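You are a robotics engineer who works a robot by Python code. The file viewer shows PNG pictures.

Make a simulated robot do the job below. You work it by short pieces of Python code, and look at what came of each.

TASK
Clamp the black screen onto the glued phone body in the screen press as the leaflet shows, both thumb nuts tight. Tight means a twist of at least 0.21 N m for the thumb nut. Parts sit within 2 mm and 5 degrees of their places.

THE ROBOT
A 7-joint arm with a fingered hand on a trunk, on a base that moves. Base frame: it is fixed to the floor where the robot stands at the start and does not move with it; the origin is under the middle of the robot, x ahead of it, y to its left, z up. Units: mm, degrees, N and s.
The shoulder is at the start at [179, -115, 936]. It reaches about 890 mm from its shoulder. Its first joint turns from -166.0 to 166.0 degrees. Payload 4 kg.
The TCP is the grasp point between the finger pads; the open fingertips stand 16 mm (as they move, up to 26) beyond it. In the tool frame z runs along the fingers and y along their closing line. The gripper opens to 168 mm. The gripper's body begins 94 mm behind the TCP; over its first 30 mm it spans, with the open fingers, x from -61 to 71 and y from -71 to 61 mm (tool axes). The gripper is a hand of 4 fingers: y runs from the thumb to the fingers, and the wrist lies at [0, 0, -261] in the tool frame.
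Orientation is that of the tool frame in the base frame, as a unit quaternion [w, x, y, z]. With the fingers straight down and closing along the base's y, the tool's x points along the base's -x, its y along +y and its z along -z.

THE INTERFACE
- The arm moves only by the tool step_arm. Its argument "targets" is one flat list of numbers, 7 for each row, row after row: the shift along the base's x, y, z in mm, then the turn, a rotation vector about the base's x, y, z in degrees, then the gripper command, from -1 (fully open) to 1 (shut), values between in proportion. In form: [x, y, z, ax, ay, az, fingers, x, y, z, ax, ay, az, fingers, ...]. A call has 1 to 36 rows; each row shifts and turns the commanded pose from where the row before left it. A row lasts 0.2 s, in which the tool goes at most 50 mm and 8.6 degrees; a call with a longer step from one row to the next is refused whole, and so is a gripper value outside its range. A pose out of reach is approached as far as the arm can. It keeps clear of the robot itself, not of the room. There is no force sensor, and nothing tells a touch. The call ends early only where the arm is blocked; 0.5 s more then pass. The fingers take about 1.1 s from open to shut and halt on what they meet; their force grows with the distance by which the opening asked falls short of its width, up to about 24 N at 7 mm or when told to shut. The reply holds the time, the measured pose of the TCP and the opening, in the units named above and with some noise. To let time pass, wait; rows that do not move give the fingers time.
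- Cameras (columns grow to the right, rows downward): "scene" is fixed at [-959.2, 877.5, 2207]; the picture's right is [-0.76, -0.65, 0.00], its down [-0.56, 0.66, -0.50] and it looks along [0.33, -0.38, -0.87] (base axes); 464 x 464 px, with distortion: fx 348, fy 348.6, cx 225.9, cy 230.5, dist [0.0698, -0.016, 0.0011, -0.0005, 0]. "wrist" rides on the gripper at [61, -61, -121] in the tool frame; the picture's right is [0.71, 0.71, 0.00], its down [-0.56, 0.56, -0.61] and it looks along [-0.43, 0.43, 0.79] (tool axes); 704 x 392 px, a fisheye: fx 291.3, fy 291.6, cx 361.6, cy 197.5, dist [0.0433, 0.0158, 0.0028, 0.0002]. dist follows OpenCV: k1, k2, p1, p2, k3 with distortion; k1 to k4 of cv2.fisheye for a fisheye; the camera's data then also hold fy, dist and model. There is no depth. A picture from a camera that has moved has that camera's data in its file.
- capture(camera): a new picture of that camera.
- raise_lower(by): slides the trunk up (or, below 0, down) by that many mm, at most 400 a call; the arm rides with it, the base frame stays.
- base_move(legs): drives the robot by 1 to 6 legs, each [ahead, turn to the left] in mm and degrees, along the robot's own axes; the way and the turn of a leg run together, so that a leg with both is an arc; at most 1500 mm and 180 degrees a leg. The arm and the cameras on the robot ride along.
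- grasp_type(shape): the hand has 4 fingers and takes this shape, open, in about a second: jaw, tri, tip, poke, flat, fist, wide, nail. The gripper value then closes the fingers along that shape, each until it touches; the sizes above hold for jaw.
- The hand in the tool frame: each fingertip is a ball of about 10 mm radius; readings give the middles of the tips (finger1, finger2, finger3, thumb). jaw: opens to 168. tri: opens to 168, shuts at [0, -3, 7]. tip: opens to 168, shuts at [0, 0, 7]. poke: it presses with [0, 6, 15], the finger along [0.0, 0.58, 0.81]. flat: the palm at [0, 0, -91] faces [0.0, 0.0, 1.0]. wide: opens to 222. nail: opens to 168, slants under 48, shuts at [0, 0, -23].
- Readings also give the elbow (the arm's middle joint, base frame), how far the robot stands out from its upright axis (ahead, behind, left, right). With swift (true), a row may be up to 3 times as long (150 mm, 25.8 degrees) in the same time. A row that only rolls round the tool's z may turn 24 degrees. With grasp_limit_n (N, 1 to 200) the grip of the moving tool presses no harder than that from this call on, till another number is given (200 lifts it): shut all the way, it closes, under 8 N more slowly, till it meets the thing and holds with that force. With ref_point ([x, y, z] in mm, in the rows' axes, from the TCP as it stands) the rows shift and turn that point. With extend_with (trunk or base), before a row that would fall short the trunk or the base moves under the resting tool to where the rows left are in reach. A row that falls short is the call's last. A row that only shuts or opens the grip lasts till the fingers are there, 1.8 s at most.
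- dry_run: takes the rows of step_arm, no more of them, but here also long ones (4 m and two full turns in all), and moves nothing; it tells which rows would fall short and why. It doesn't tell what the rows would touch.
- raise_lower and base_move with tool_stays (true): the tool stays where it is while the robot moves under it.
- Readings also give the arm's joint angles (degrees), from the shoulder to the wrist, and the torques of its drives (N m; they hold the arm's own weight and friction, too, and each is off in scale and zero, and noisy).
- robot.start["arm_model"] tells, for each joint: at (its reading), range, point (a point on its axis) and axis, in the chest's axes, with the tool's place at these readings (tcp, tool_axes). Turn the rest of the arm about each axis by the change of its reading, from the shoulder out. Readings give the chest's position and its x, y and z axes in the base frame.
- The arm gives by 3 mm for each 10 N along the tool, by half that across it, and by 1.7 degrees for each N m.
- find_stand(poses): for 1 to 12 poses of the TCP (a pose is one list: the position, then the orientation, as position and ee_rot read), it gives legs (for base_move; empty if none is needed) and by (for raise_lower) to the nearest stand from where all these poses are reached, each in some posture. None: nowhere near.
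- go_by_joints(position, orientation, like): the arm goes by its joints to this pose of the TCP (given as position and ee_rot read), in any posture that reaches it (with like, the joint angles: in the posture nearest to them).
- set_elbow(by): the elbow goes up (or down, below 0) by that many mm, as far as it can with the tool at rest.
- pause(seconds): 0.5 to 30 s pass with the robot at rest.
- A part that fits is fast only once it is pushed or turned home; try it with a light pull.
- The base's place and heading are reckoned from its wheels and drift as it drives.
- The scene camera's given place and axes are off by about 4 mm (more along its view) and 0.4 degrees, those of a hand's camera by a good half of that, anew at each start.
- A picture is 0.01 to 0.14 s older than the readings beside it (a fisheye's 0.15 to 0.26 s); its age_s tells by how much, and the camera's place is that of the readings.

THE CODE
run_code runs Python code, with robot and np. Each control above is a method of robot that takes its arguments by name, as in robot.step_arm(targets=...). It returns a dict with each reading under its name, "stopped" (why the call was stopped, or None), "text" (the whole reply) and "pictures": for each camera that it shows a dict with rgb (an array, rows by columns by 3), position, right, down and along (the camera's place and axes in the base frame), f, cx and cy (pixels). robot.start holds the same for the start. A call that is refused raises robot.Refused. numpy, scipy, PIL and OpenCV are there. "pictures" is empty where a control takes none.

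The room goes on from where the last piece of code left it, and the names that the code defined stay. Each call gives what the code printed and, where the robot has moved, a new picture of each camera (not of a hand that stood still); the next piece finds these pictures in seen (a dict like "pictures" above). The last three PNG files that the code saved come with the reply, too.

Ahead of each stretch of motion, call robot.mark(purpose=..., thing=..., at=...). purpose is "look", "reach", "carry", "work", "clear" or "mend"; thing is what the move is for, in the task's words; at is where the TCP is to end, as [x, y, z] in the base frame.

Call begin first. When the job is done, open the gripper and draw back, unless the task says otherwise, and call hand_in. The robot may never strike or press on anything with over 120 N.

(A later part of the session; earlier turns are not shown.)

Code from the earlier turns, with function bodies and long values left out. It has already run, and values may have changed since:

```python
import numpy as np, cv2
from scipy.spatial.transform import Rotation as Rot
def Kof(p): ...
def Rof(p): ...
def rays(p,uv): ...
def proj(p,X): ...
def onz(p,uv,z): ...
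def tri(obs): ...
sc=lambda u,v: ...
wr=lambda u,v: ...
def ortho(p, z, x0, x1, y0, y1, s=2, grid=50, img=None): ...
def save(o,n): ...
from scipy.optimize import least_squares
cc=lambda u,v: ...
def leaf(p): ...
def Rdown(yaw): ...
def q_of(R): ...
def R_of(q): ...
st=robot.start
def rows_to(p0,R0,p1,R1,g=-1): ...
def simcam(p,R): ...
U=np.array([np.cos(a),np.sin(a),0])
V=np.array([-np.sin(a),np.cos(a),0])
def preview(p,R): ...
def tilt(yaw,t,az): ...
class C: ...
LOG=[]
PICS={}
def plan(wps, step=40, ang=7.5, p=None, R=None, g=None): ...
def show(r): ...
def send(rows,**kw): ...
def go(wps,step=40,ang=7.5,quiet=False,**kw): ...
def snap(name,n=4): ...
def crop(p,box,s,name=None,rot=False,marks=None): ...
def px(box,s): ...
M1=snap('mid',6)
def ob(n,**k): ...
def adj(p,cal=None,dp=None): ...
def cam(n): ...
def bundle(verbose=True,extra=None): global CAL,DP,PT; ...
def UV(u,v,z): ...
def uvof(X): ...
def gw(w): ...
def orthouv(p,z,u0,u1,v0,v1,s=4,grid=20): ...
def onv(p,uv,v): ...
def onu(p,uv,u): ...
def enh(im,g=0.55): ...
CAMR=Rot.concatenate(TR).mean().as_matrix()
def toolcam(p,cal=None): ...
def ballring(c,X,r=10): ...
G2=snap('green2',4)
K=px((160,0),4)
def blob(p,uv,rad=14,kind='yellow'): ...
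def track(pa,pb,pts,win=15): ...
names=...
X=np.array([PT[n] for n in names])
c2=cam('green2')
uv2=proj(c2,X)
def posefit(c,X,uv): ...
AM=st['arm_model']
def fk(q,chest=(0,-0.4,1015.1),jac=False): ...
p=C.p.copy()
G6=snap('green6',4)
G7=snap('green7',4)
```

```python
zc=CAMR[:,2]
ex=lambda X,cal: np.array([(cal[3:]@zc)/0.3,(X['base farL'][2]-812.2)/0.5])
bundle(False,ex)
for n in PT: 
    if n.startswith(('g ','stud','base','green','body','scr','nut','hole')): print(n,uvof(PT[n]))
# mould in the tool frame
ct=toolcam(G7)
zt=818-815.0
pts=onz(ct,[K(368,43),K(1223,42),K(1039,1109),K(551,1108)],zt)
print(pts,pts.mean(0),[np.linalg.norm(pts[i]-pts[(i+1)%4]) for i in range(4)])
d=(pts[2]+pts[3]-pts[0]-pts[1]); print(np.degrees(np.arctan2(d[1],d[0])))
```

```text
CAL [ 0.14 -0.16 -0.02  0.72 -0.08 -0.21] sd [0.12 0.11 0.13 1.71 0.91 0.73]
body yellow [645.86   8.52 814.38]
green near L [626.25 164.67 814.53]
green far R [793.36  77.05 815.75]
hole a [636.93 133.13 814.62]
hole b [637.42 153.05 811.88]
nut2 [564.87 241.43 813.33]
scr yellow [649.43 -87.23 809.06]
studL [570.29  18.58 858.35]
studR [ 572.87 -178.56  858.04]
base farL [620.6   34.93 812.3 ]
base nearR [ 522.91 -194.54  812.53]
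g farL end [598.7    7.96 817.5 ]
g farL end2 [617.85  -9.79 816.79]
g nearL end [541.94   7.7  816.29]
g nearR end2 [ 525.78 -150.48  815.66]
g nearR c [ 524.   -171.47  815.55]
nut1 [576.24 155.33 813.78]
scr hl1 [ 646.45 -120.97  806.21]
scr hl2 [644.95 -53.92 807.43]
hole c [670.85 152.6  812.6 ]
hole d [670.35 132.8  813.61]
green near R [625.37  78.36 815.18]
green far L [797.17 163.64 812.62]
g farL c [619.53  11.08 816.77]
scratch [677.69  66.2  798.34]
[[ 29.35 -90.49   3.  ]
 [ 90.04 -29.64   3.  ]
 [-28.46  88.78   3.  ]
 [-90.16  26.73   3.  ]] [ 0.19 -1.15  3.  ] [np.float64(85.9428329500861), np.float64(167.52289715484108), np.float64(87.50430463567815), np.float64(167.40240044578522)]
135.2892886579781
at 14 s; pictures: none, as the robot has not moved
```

```python
def smooth(keys,n,g=None):
    # keys: list of (s,p,yaw); pchip through keys with eased timing -> waypoints of one row each
    from scipy.interpolate import PchipInterpolator
    s=[k[0] for k in keys]; f=PchipInterpolator(s,[np.r_[k[1],k[2]] for k in keys])
    t=np.linspace(0,1,n+1)[1:]; out=[]
    for i,x in enumerate(f(t)):
        gi=None if g is None else float(np.interp(t[i],g[0],g[1]))
        out.append((x[:3],Rdown(x[3]),gi,49.9,8.55))
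    return out
def yaw_of(R): 
    x=R.apply([-1,0,0]); return np.degrees(np.arctan2(x[1],x[0]))
YP=-117.7
off=Rdown(YP).apply([0.2,-1.15,0])
pp=UV(571.6,-80,838)-off
robot.mark(purpose='carry',thing='green mould',at=list(pp))
y0=yaw_of(C.R)
wp=smooth([(0,C.p,y0),(0.2,UV(680,85,890),y0-20),(0.5,UV(615,-15,897),y0-53),(0.78,pp+[0,0,50],YP+6),(0.87,pp+[0,0,30],YP),(1,pp,YP)],16)
rows,*_=plan(wp); print(len(rows),robot.dry_run(targets=[float(x) for r in rows for x in r])['text'])
r=go(wp)
G8=snap('green8',5)
crop(G8,(160,0,560,300),4,'a.png')
```

```text
16 every row is in reach
fingertips at the last pose, as now bent (base frame): [[605.0, 147.0, 831.0], [635.0, 50.0, 831.0], [538.0, 20.0, 831.0], [509.0, 116.0, 831.0]]
t 18.0 pos [572.2, 82.6, 838.6] cmd [571.86  83.93 838.  ] dRot [0.1  0.06 0.22] w 123.3 stopped None
  tips [[72.2, -0.7, 7.4], [0.9, 71.5, 7.0], [-72.5, 0.3, 7.4], [0.0, -70.7, 7.0]] 
  q [-23.1, 20.3, 18.3, 111.2, -0.1, 50.6, 30.3] tau [-0.19, 0.42, -13.23, -7.95, -0.08, 0.01, 0.0] chest [0.0, -0.4, 1016.0]
at 18 s; pictures: scene, wrist, a.png
```

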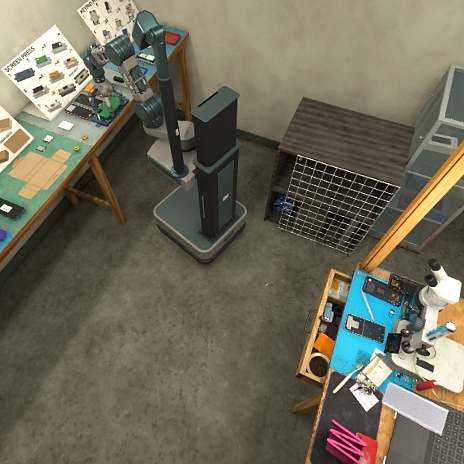

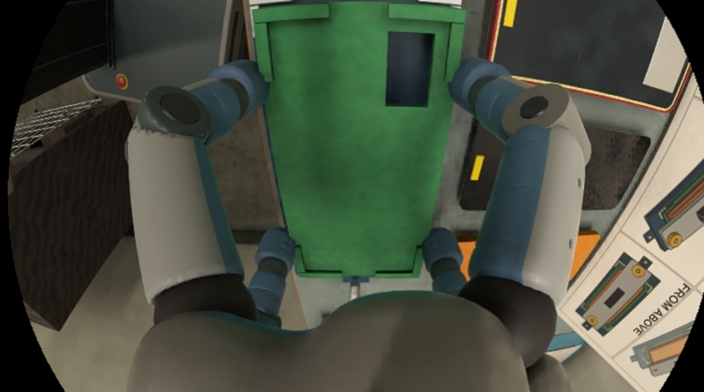

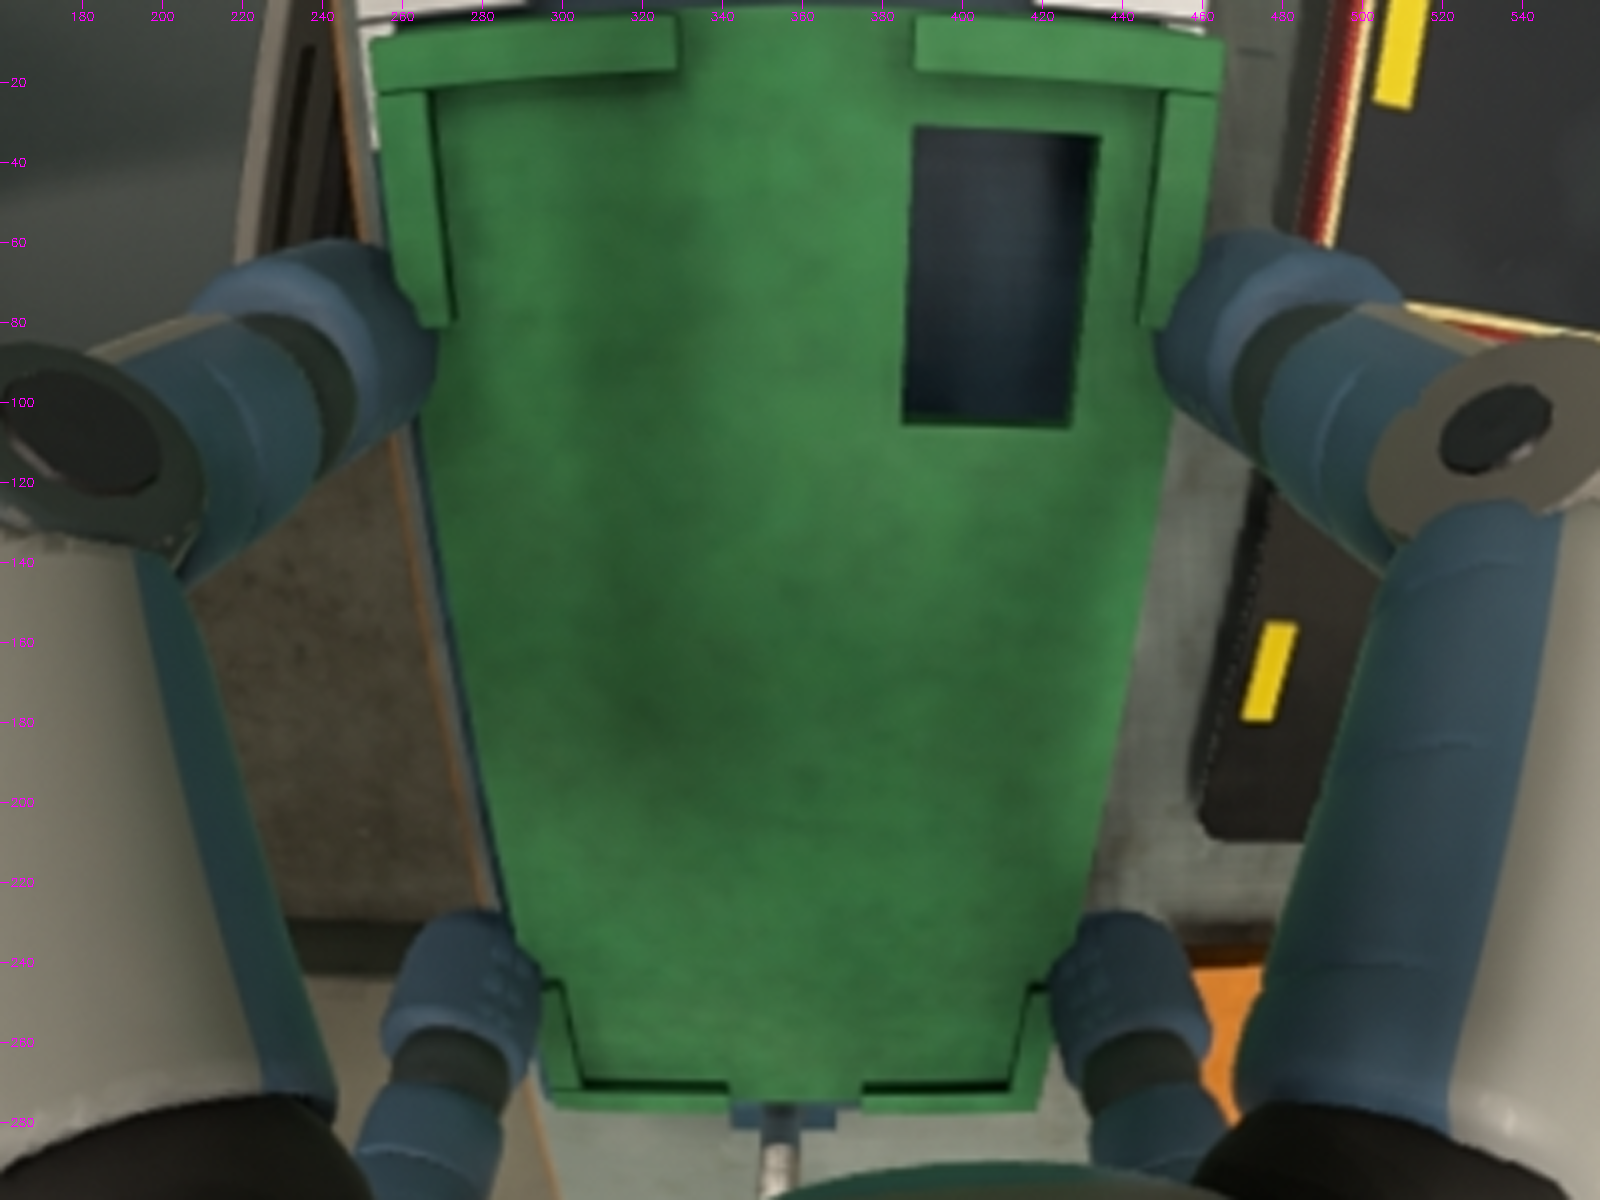

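```python
save(np.vstack([crop(G8,(240,0,360,45),13),crop(G8,(360,0,480,45),13)]),'a.png')
save(enh(crop(G8,(285,235,435,305),10),.7),'b.png')
save(np.hstack([crop(M1,(365,0,435,125),10),crop(M1,(150,0,235,125),10)]),'c.png')
```

```text
at 18 s; pictures: a.png, b.png, c.png
```

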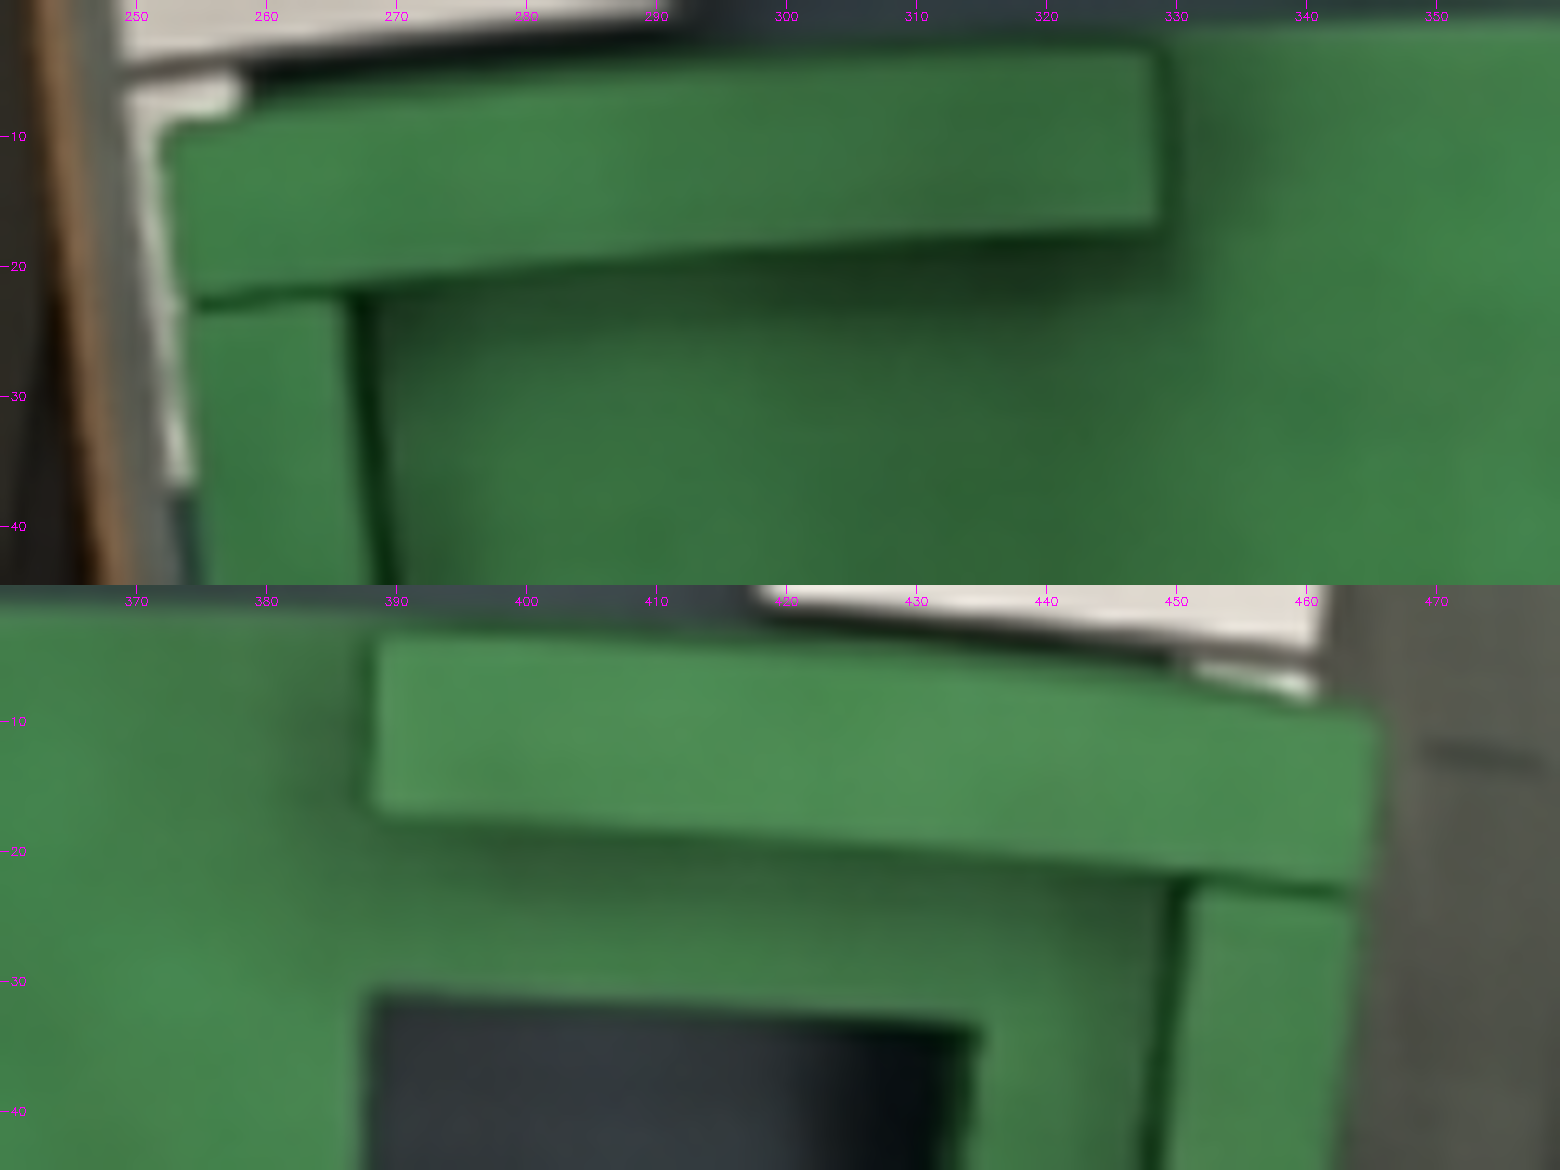

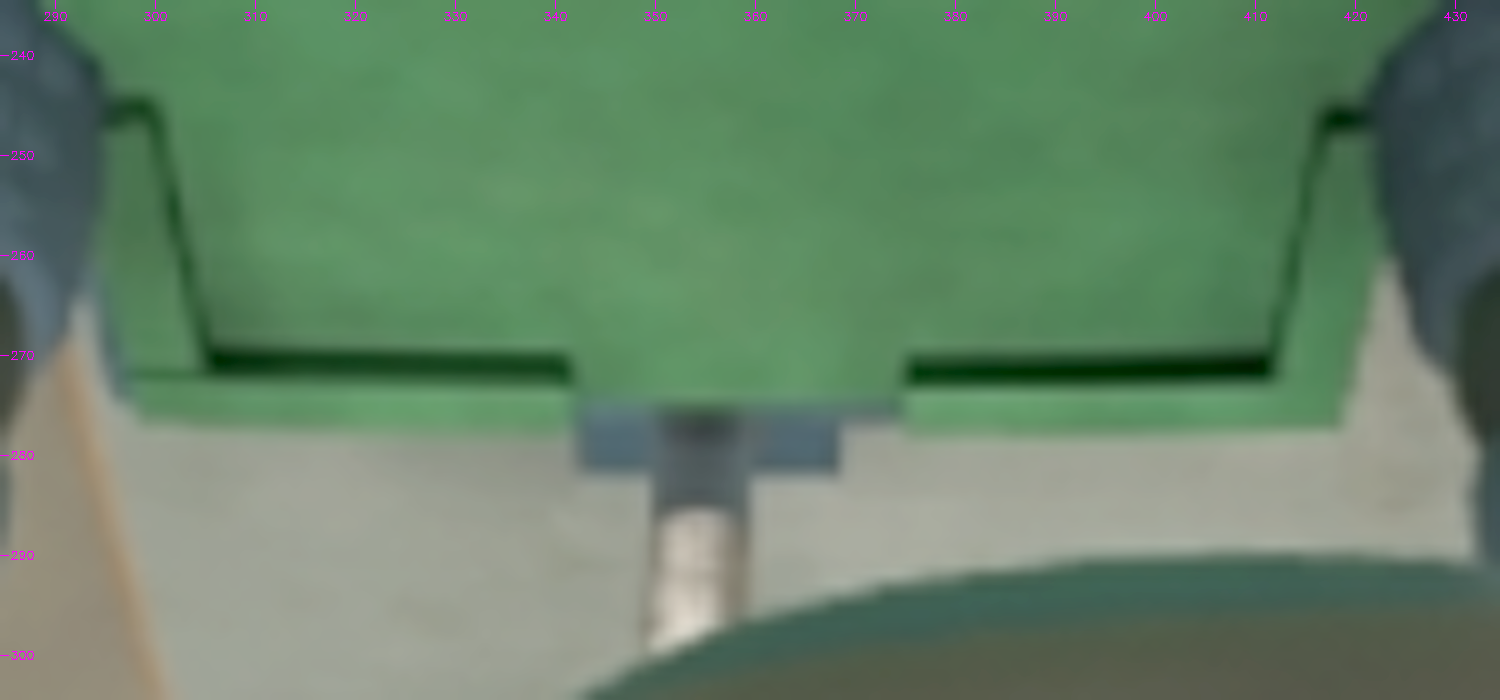

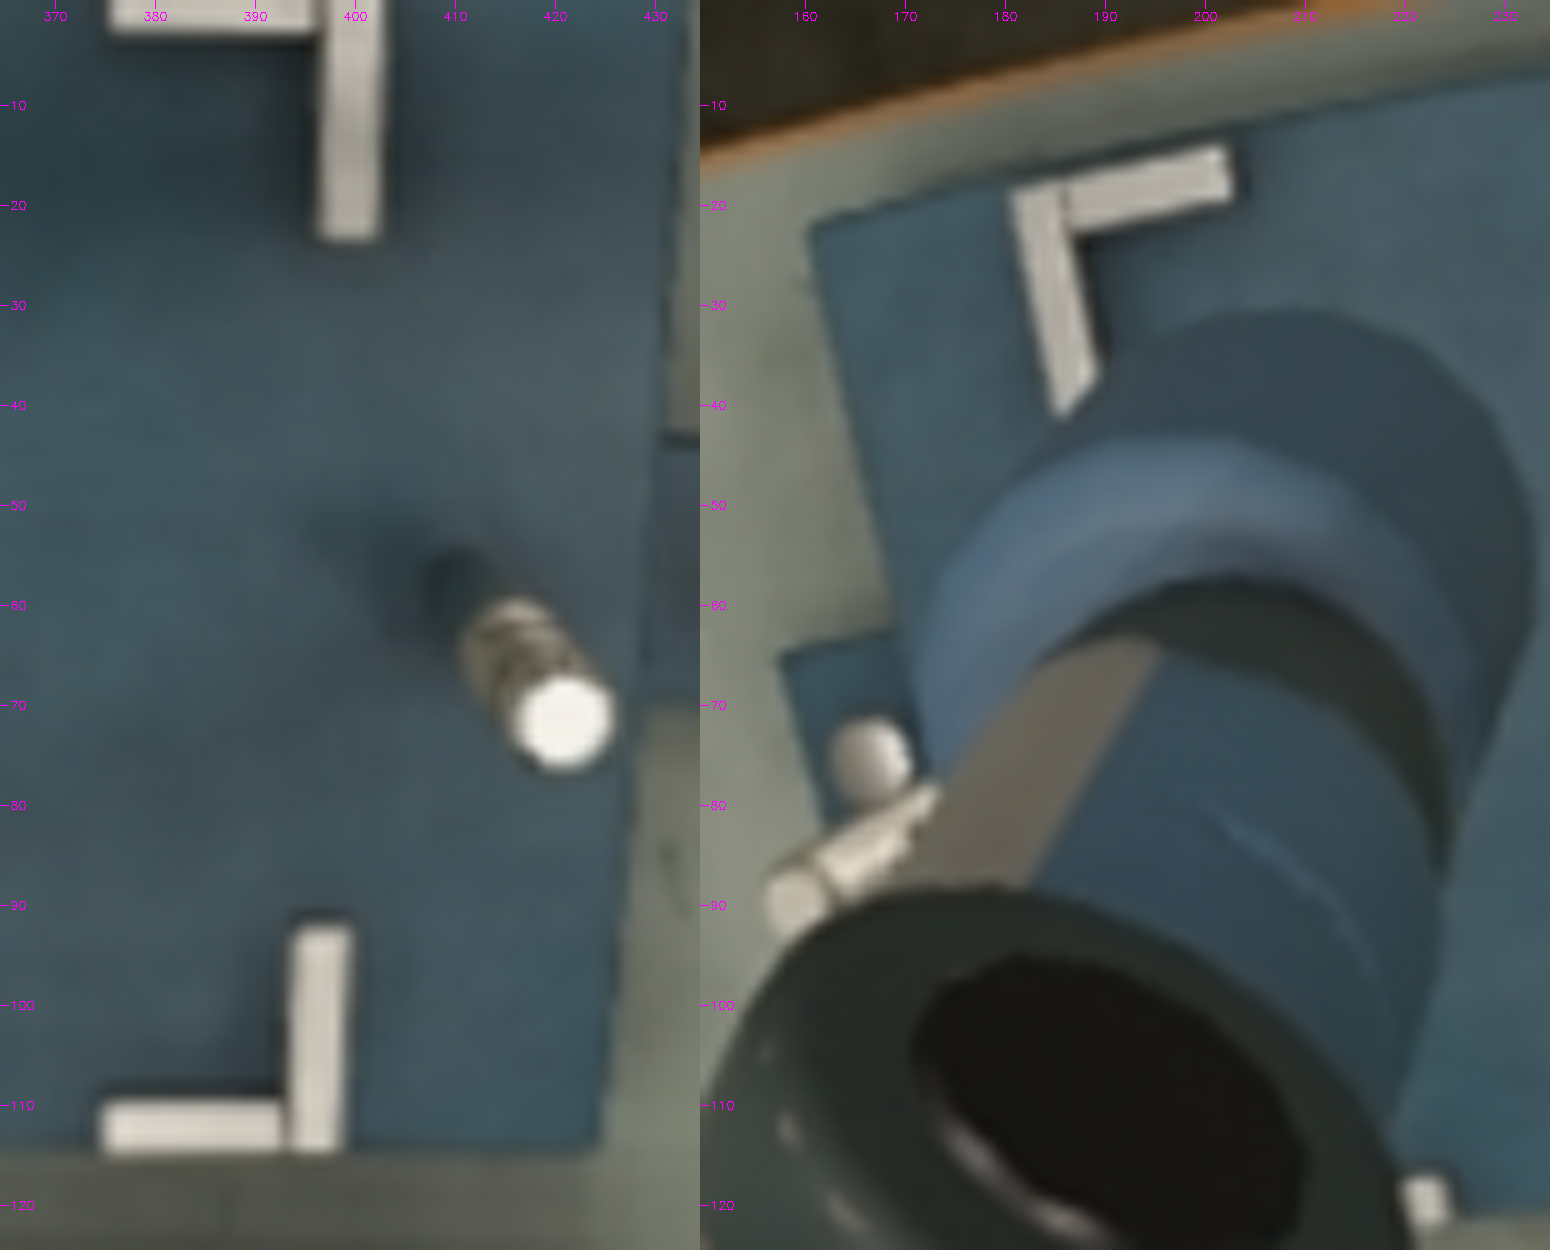

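```python
a1=px((240,0),13); a2=lambda u,v:px((360,0),13)(u,v-585); b1=px((285,235),10); m1=px((365,0),10); m2=lambda u,v:px((150,0),10)(u-700,v)
c=cam('green8'); print('cam',uvof(c['position']), 'fk',fk(C.last['joint angles'],C.last['chest position'])[0])
zg=816.3
print('guides: near outer, near inner, near end | far end, far outer, seams')
print(uvof(onz(c,[a1(118,64),a1(245,85),a1(672,15),a2(760,598),a2(1315,652),a1(130,88),a2(1316,672),a1(178,487)],zg)))
zm=c['position'][2]-124.0
print('mould',uvof(onz(c,[a1(162,120),a1(1157,45),a2(378,632),a2(1381,705),b1(1337,428),b1(907,435),b1(574,432),b1(135,421)],zm)))
print('mould inner',uvof(onz(c,[a1(345,294),a1(1157,228),a2(376,812),a2(1195,876),b1(1274,378),b1(907,387),b1(574,383),b1(208,375)],zm)))
print('stud',onv(c,[b1(700,510),b1(700,440)],-178.5),'ear',uvof(onz(c,[b1(577,470),b1(838,472)],802)))
cm=cam('mid')
print('mid: nearL inner corner, nearL side end, nearL end a,b; farL end a,b, inner corner, outer; nearR inner corner, outer')
print(uvof(onz(cm,[m1(320,34),m1(108,34),m1(318,241),m1(379,241),m1(292,927),m1(353,927),m1(287,1100),m1(342,1152),m2(1072,235),m2(1010,190)],zg)))
for n in('body yellow','scr yellow'): print(n,uvof(PT[n]))
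print(uvof(onz(c,[blob(G8,K(1270,671),20)],809)))
```

```text
cam [571.72   4.36 959.32] fk [572.11  82.76 838.57]
guides: near outer, near inner, near end | far end, far outer, seams
[[519.49   4.46 816.3 ]
 [524.2    3.23 816.3 ]
 [539.92   4.54 816.3 ]
 [597.04   5.48 816.3 ]
 [617.14   5.84 816.3 ]
 [519.86   3.55 816.3 ]
 [617.27   5.13 816.3 ]
 [520.25 -11.3  816.3 ]]
mould [[ 527.72    2.54  835.32]
 [ 558.88    3.04  835.32]
 [ 582.23    3.45  835.32]
 [ 613.44    4.29  835.32]
 [ 616.3  -164.07  835.32]
 [ 585.37 -164.66  835.32]
 [ 561.76 -164.92  835.32]
 [ 530.1  -165.53  835.32]]
mould inner [[ 533.23   -3.47  835.32]
 [ 558.83   -2.6   835.32]
 [ 582.45   -2.09  835.32]
 [ 608.12   -1.85  835.32]
 [ 610.78 -158.04  835.32]
 [ 585.05 -159.    835.32]
 [ 561.9  -159.14  835.32]
 [ 536.13 -159.64  835.32]]
stud [[ 570.73 -178.5   832.42]
 [ 570.62 -178.5   825.88]] ear [[ 559.2  -216.31  802.  ]
 [ 583.06 -215.91  802.  ]]
mid: nearL inner corner, nearL side end, nearL end a,b; farL end a,b, inner corner, outer; nearR inner corner, outer
[[ 525.99    4.73  816.3 ]
 [ 526.46  -11.22  816.3 ]
 [ 542.08    5.18  816.3 ]
 [ 541.88    9.9   816.3 ]
 [ 599.16    5.6   816.3 ]
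 [ 599.03   10.78  816.3 ]
 [ 614.95    5.97  816.3 ]
 [ 619.74   11.07  816.3 ]
 [ 528.55 -165.98  816.3 ]
 [ 523.78 -171.14  816.3 ]]
body yellow [645.86   8.52 814.38]
scr yellow [649.43 -87.23 809.06]
[[646.98 -87.16 809.  ]]
at 18 s; pictures: none, as the robot has not moved
```

```python
p=C.p+U*-2.5+V*0.5; p1=p.copy();p1[2]=833; p2=p.copy(); p2[2]=827.5
robot.mark(purpose='carry',thing='green mould',at=list(p2))
r=go([(p1,Rdown(YP-0.2),None),(p2,None,None,3)])
G9=snap('green9',5)
save(np.vstack([crop(G9,(235,0,360,50),12),crop(G9,(360,0,485,50),12)]),'a.png')
save(enh(crop(G9,(275,225,435,305),10),.7),'b.png')
```

```text
t 19.1 pos [569.5, 82.8, 829.8] cmd [569.32  83.7  827.5 ] dRot [-0.18  0.29  0.06] w 123.7 stopped None
  tips [[72.2, -0.7, 7.4], [0.9, 71.5, 7.0], [-72.5, 0.3, 7.4], [0.0, -70.7, 7.0]] 
  q [-23.3, 20.3, 19.4, 111.7, 0.3, 49.2, 30.7] tau [0.43, 0.51, -10.16, -5.49, -0.15, -0.15, -0.01] chest [-0.3, -0.4, 1016.1]
at 19 s; pictures: scene, wrist, a.png, b.png
```

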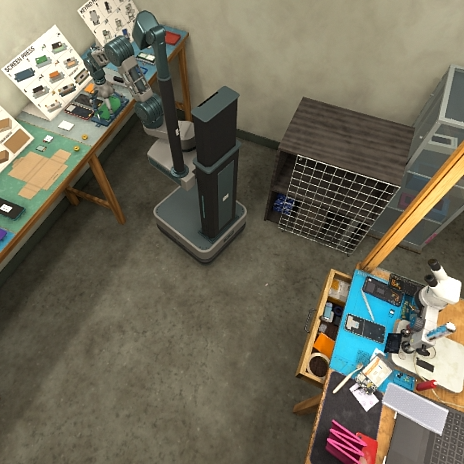

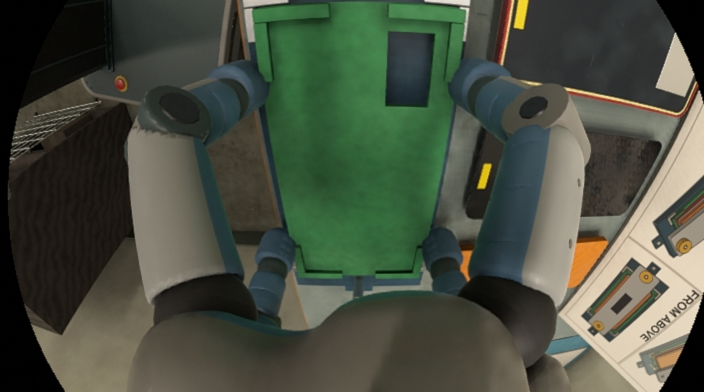

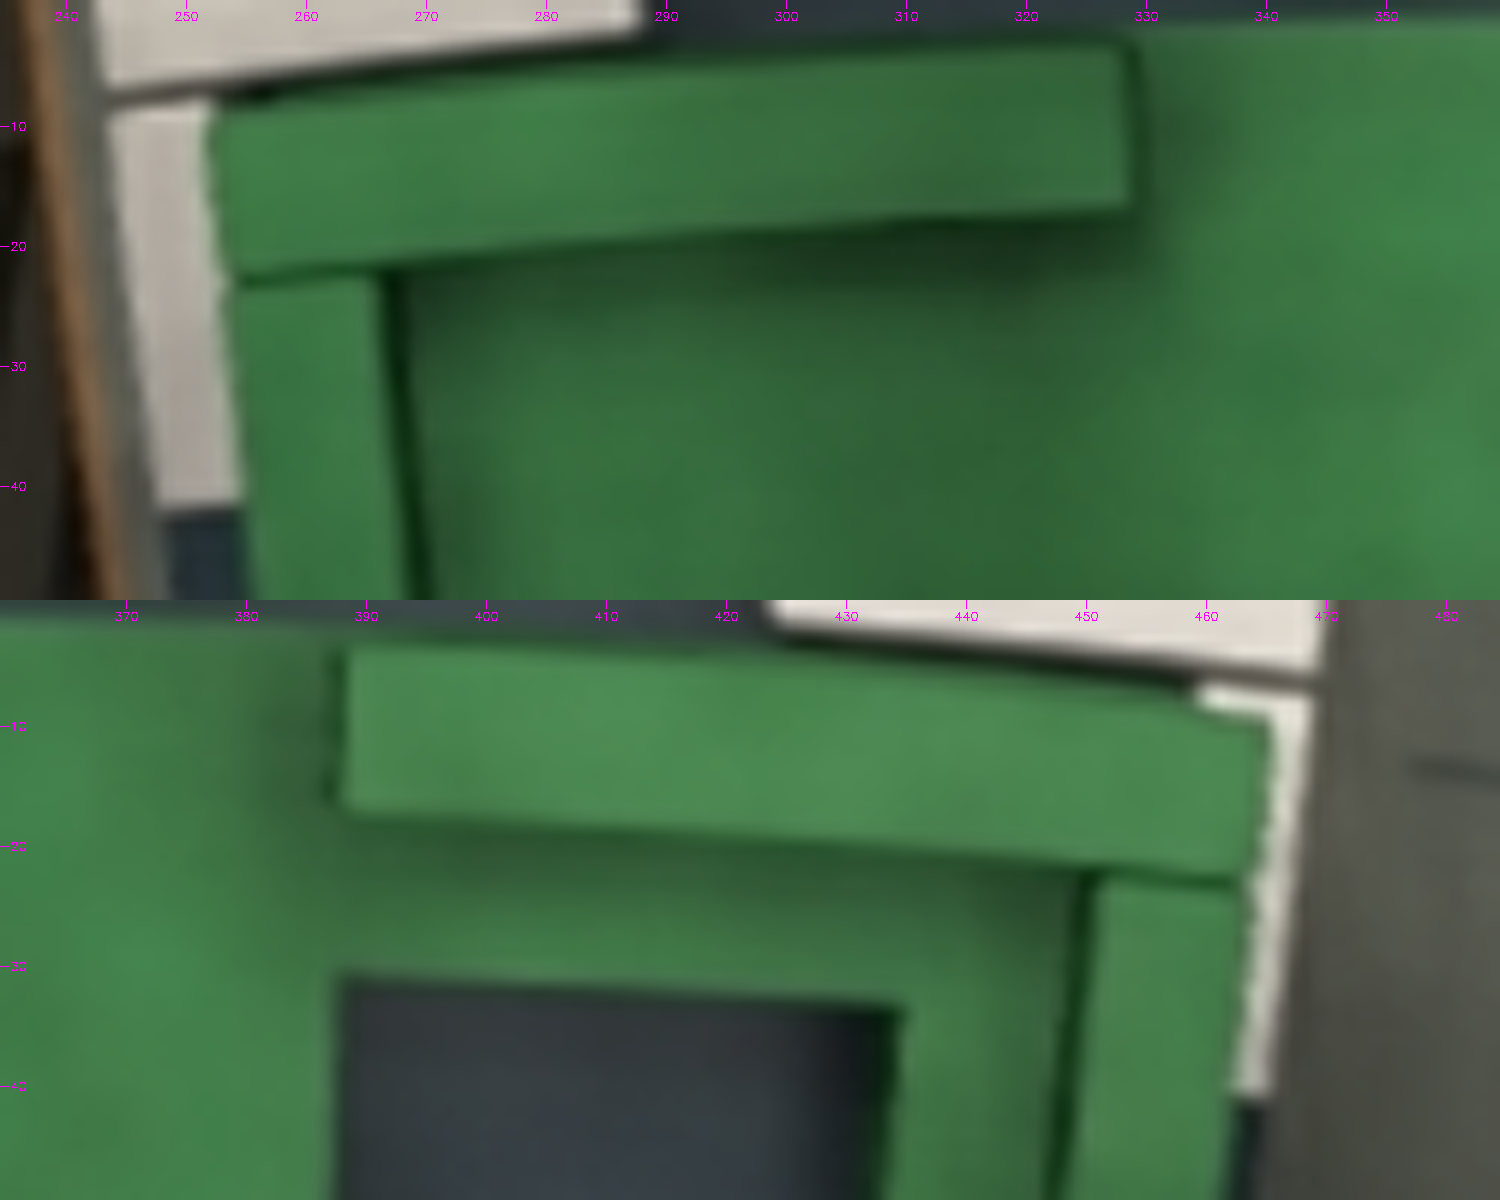

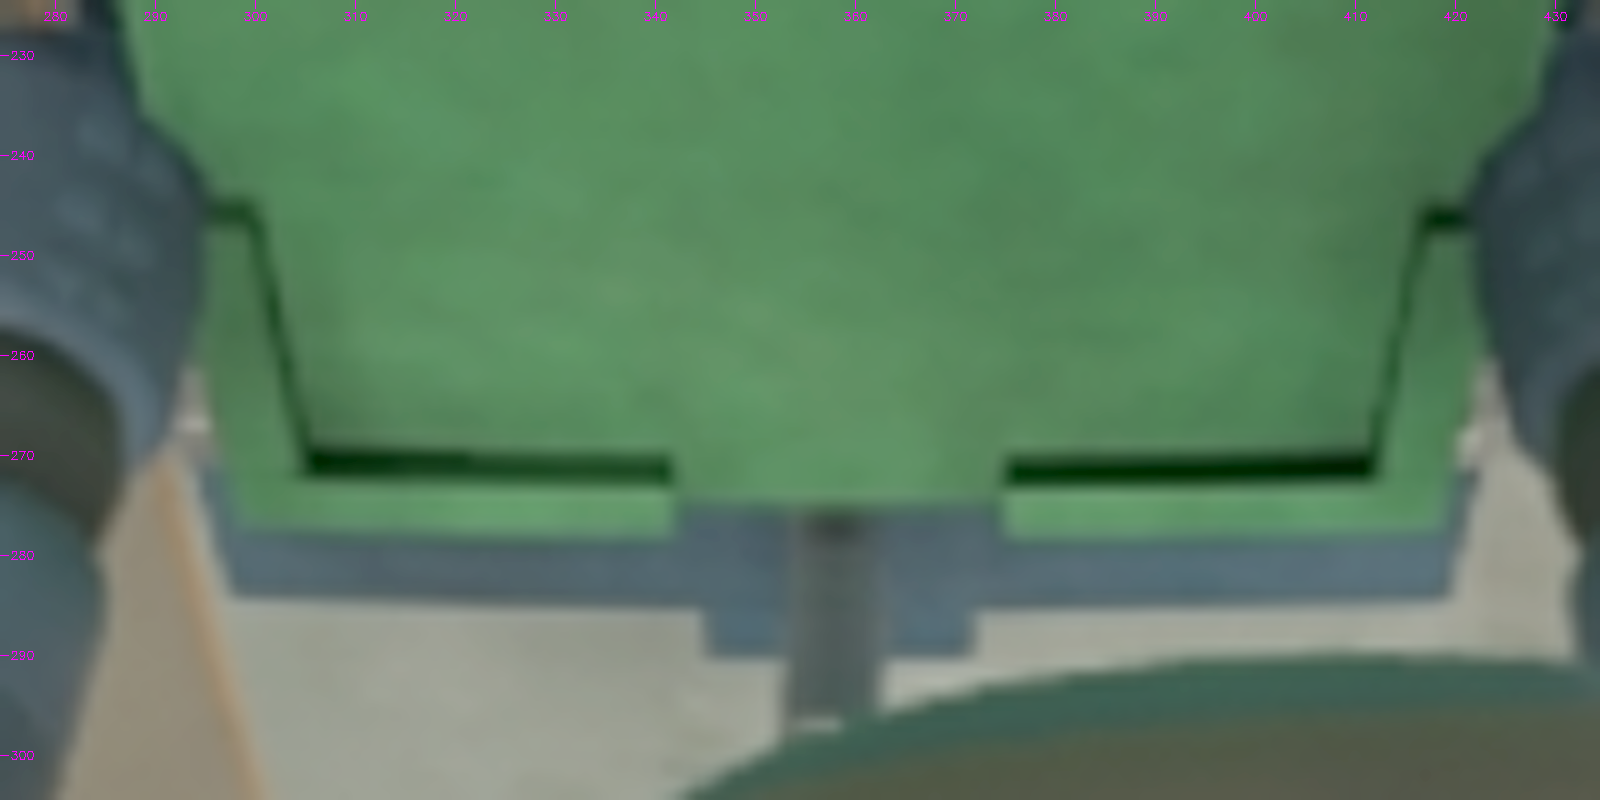

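```python
a1=px((235,0),12); a2=lambda u,v:px((360,0),12)(u,v-600); b1=px((275,225),10)
c=cam('green9'); print('cam',uvof(c['position']), 'fk',fk(C.last['joint angles'],C.last['chest position'])[0])
print(uvof(onz(c,[a1(104,90),a1(640,30),a2(772,627),a2(1320,672),a1(158,508),a2(1268,1098),a2(1195,692)],zg)))
zm=c['position'][2]-124.0
print('mould',uvof(onz(c,[a1(208,112),a1(1130,43),a2(347,645),a2(1272,714),b1(1443,530),b1(1004,540),b1(676,538),b1(240,527)],zm)))
print('base',uvof(onz(c,[b1(232,597),b1(1450,599)],812.3)))
```

```text
cam [572.31   4.59 951.31] fk [570.83  82.81 829.65]
[[519.55   4.03 816.3 ]
 [540.05   4.3  816.3 ]
 [598.07   4.84 816.3 ]
 [618.5    5.5  816.3 ]
 [519.82 -12.04 816.3 ]
 [618.62 -10.69 816.3 ]
 [613.85   4.15 816.3 ]]
mould [[ 527.51    2.91  827.31]
 [ 558.88    3.11  827.31]
 [ 582.1     3.29  827.31]
 [ 613.23    3.78  827.31]
 [ 615.21 -164.86  827.31]
 [ 583.61 -165.74  827.31]
 [ 560.23 -166.07  827.31]
 [ 528.56 -166.6   827.31]]
base [[ 521.11 -197.41  812.3 ]
 [ 622.56 -195.15  812.3 ]]
at 19 s; pictures: none, as the robot has not moved
```

```python
p=C.p+U*-1.1; p[2]=830.0
r=go([(p,Rdown(YP+0.1),None)])
G10=snap('green10',5)
save(np.vstack([crop(G10,(235,0,360,50),12),crop(G10,(360,0,485,50),12)]),'a.png')
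save(enh(crop(G10,(275,225,435,305),10),.7),'b.png')
```

```text
t 19.8 pos [569.4, 84.1, 830.7] cmd [568.26  83.39 830.  ] dRot [-0.16  0.04  0.12] w 123.5 stopped None
  tips [[72.2, -0.7, 7.4], [0.9, 71.5, 7.0], [-72.5, 0.3, 7.4], [0.0, -70.7, 7.0]] 
  q [-23.4, 20.4, 18.8, 112.5, 0.1, 48.7, 30.4] tau [0.17, 1.03, -11.99, -5.62, -0.19, 0.14, -0.03] chest [0.1, -0.4, 1016.0]
at 20 s; pictures: scene, wrist, a.png, b.png
```

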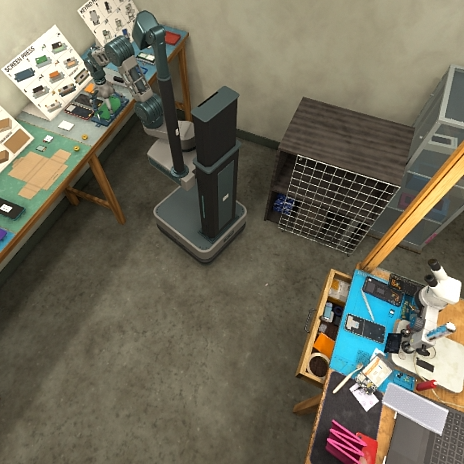

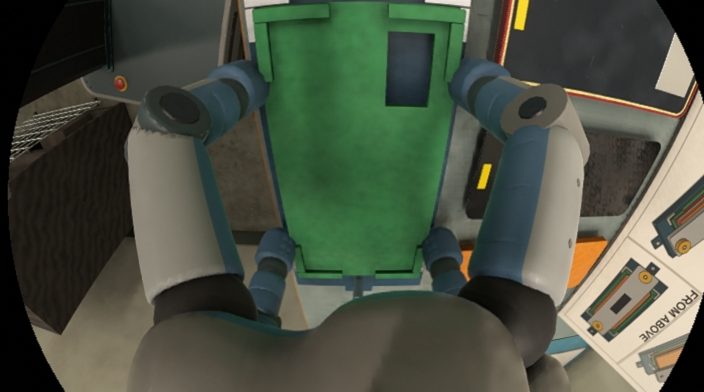

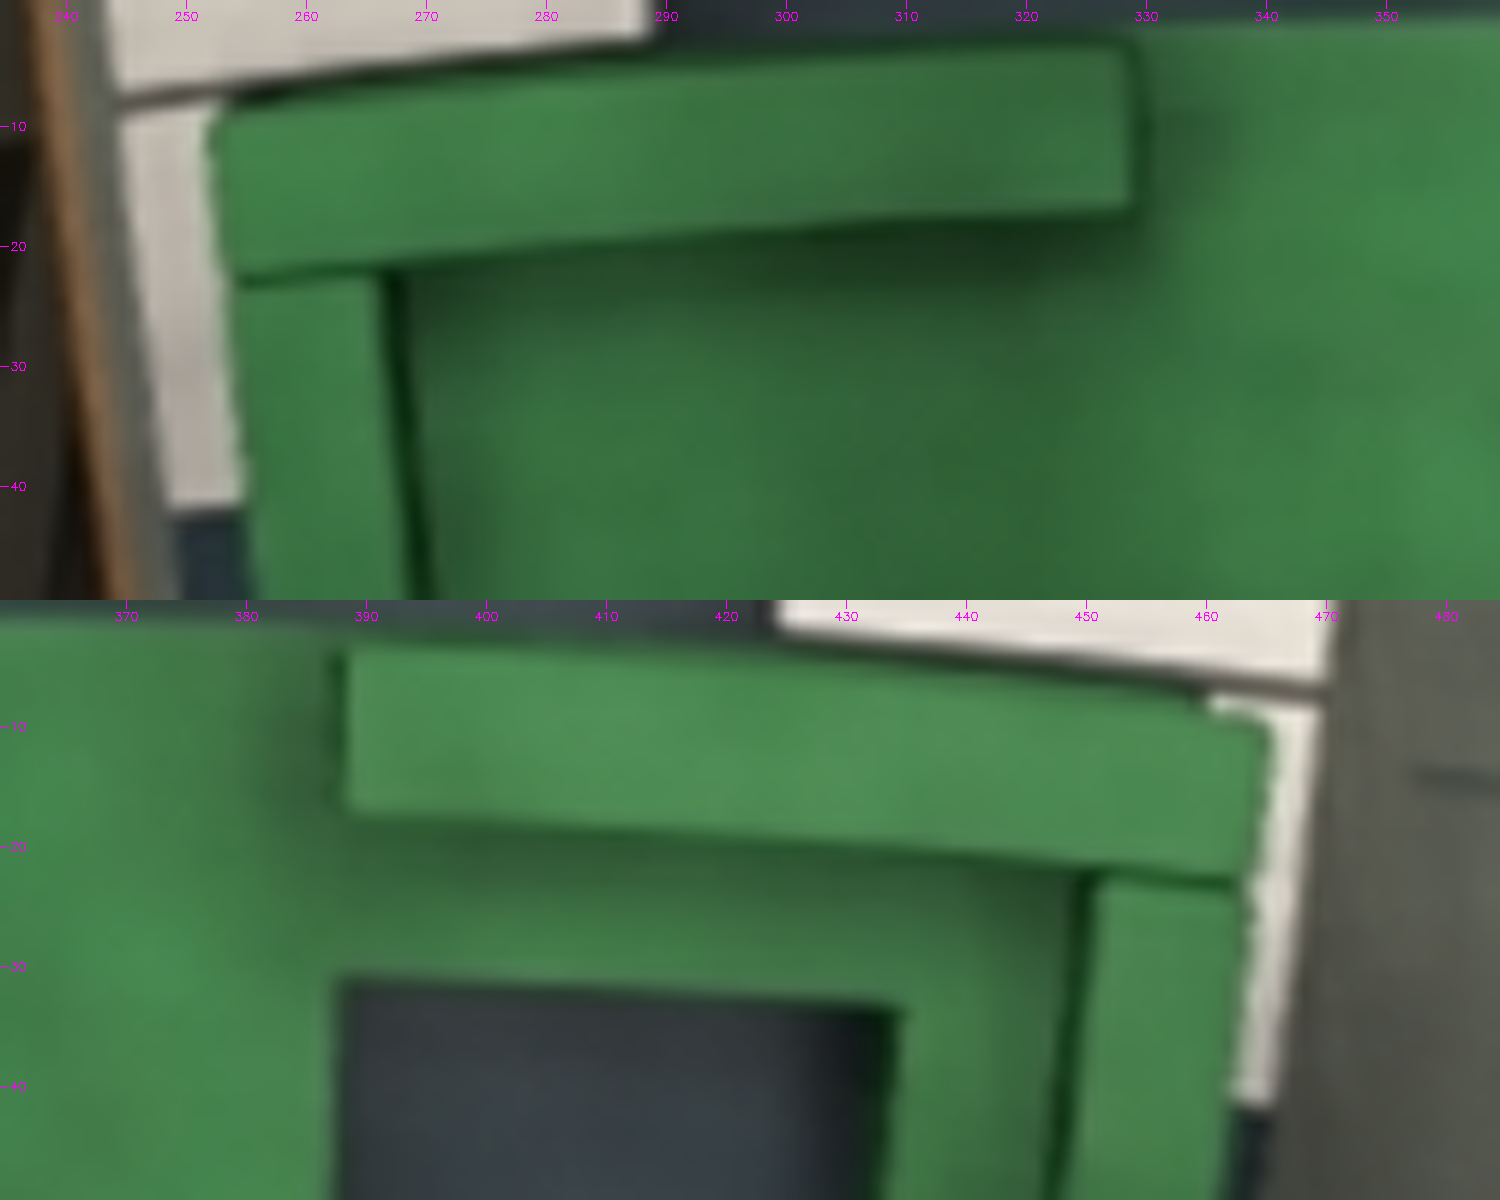

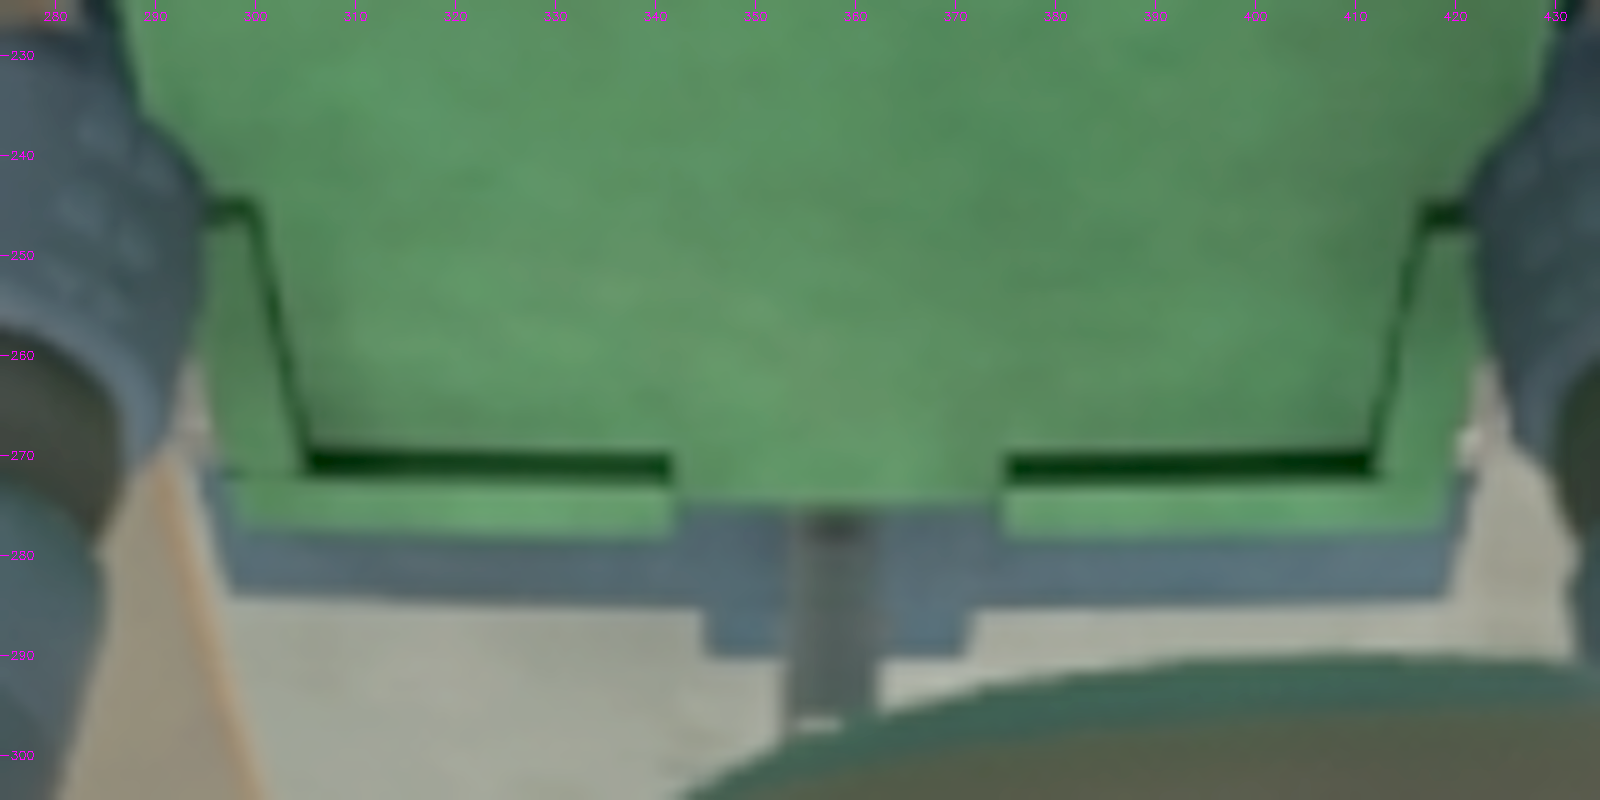

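```python
robot.mark(purpose='clear',thing='green mould',at=list(C.p))
r=go([(C.p-U*0.3,None,gw(122)),(None,None,gw(127)),(None,None,gw(133)),(None,None,gw(144))])
G11=snap('green11',5)
crop(G11,(160,0,560,310),4,'a.png')
```

```text
t 21.1 pos [567.4, 82.8, 829.5] cmd [567.97  83.31 830.  ] dRot [0.   0.   0.12] w 146.3 stopped None
  tips [[82.3, 0.0, 7.2], [-0.6, 81.9, 6.1], [-81.8, 0.8, 7.1], [-0.1, -81.7, 7.3]] 
  q [-23.3, 20.6, 18.5, 113.0, -0.1, 48.4, 30.2] tau [0.03, 0.46, -12.35, -7.55, -0.14, -0.02, -0.04] chest [0.0, -0.4, 1016.0]
at 21 s; pictures: scene, wrist, a.png
```

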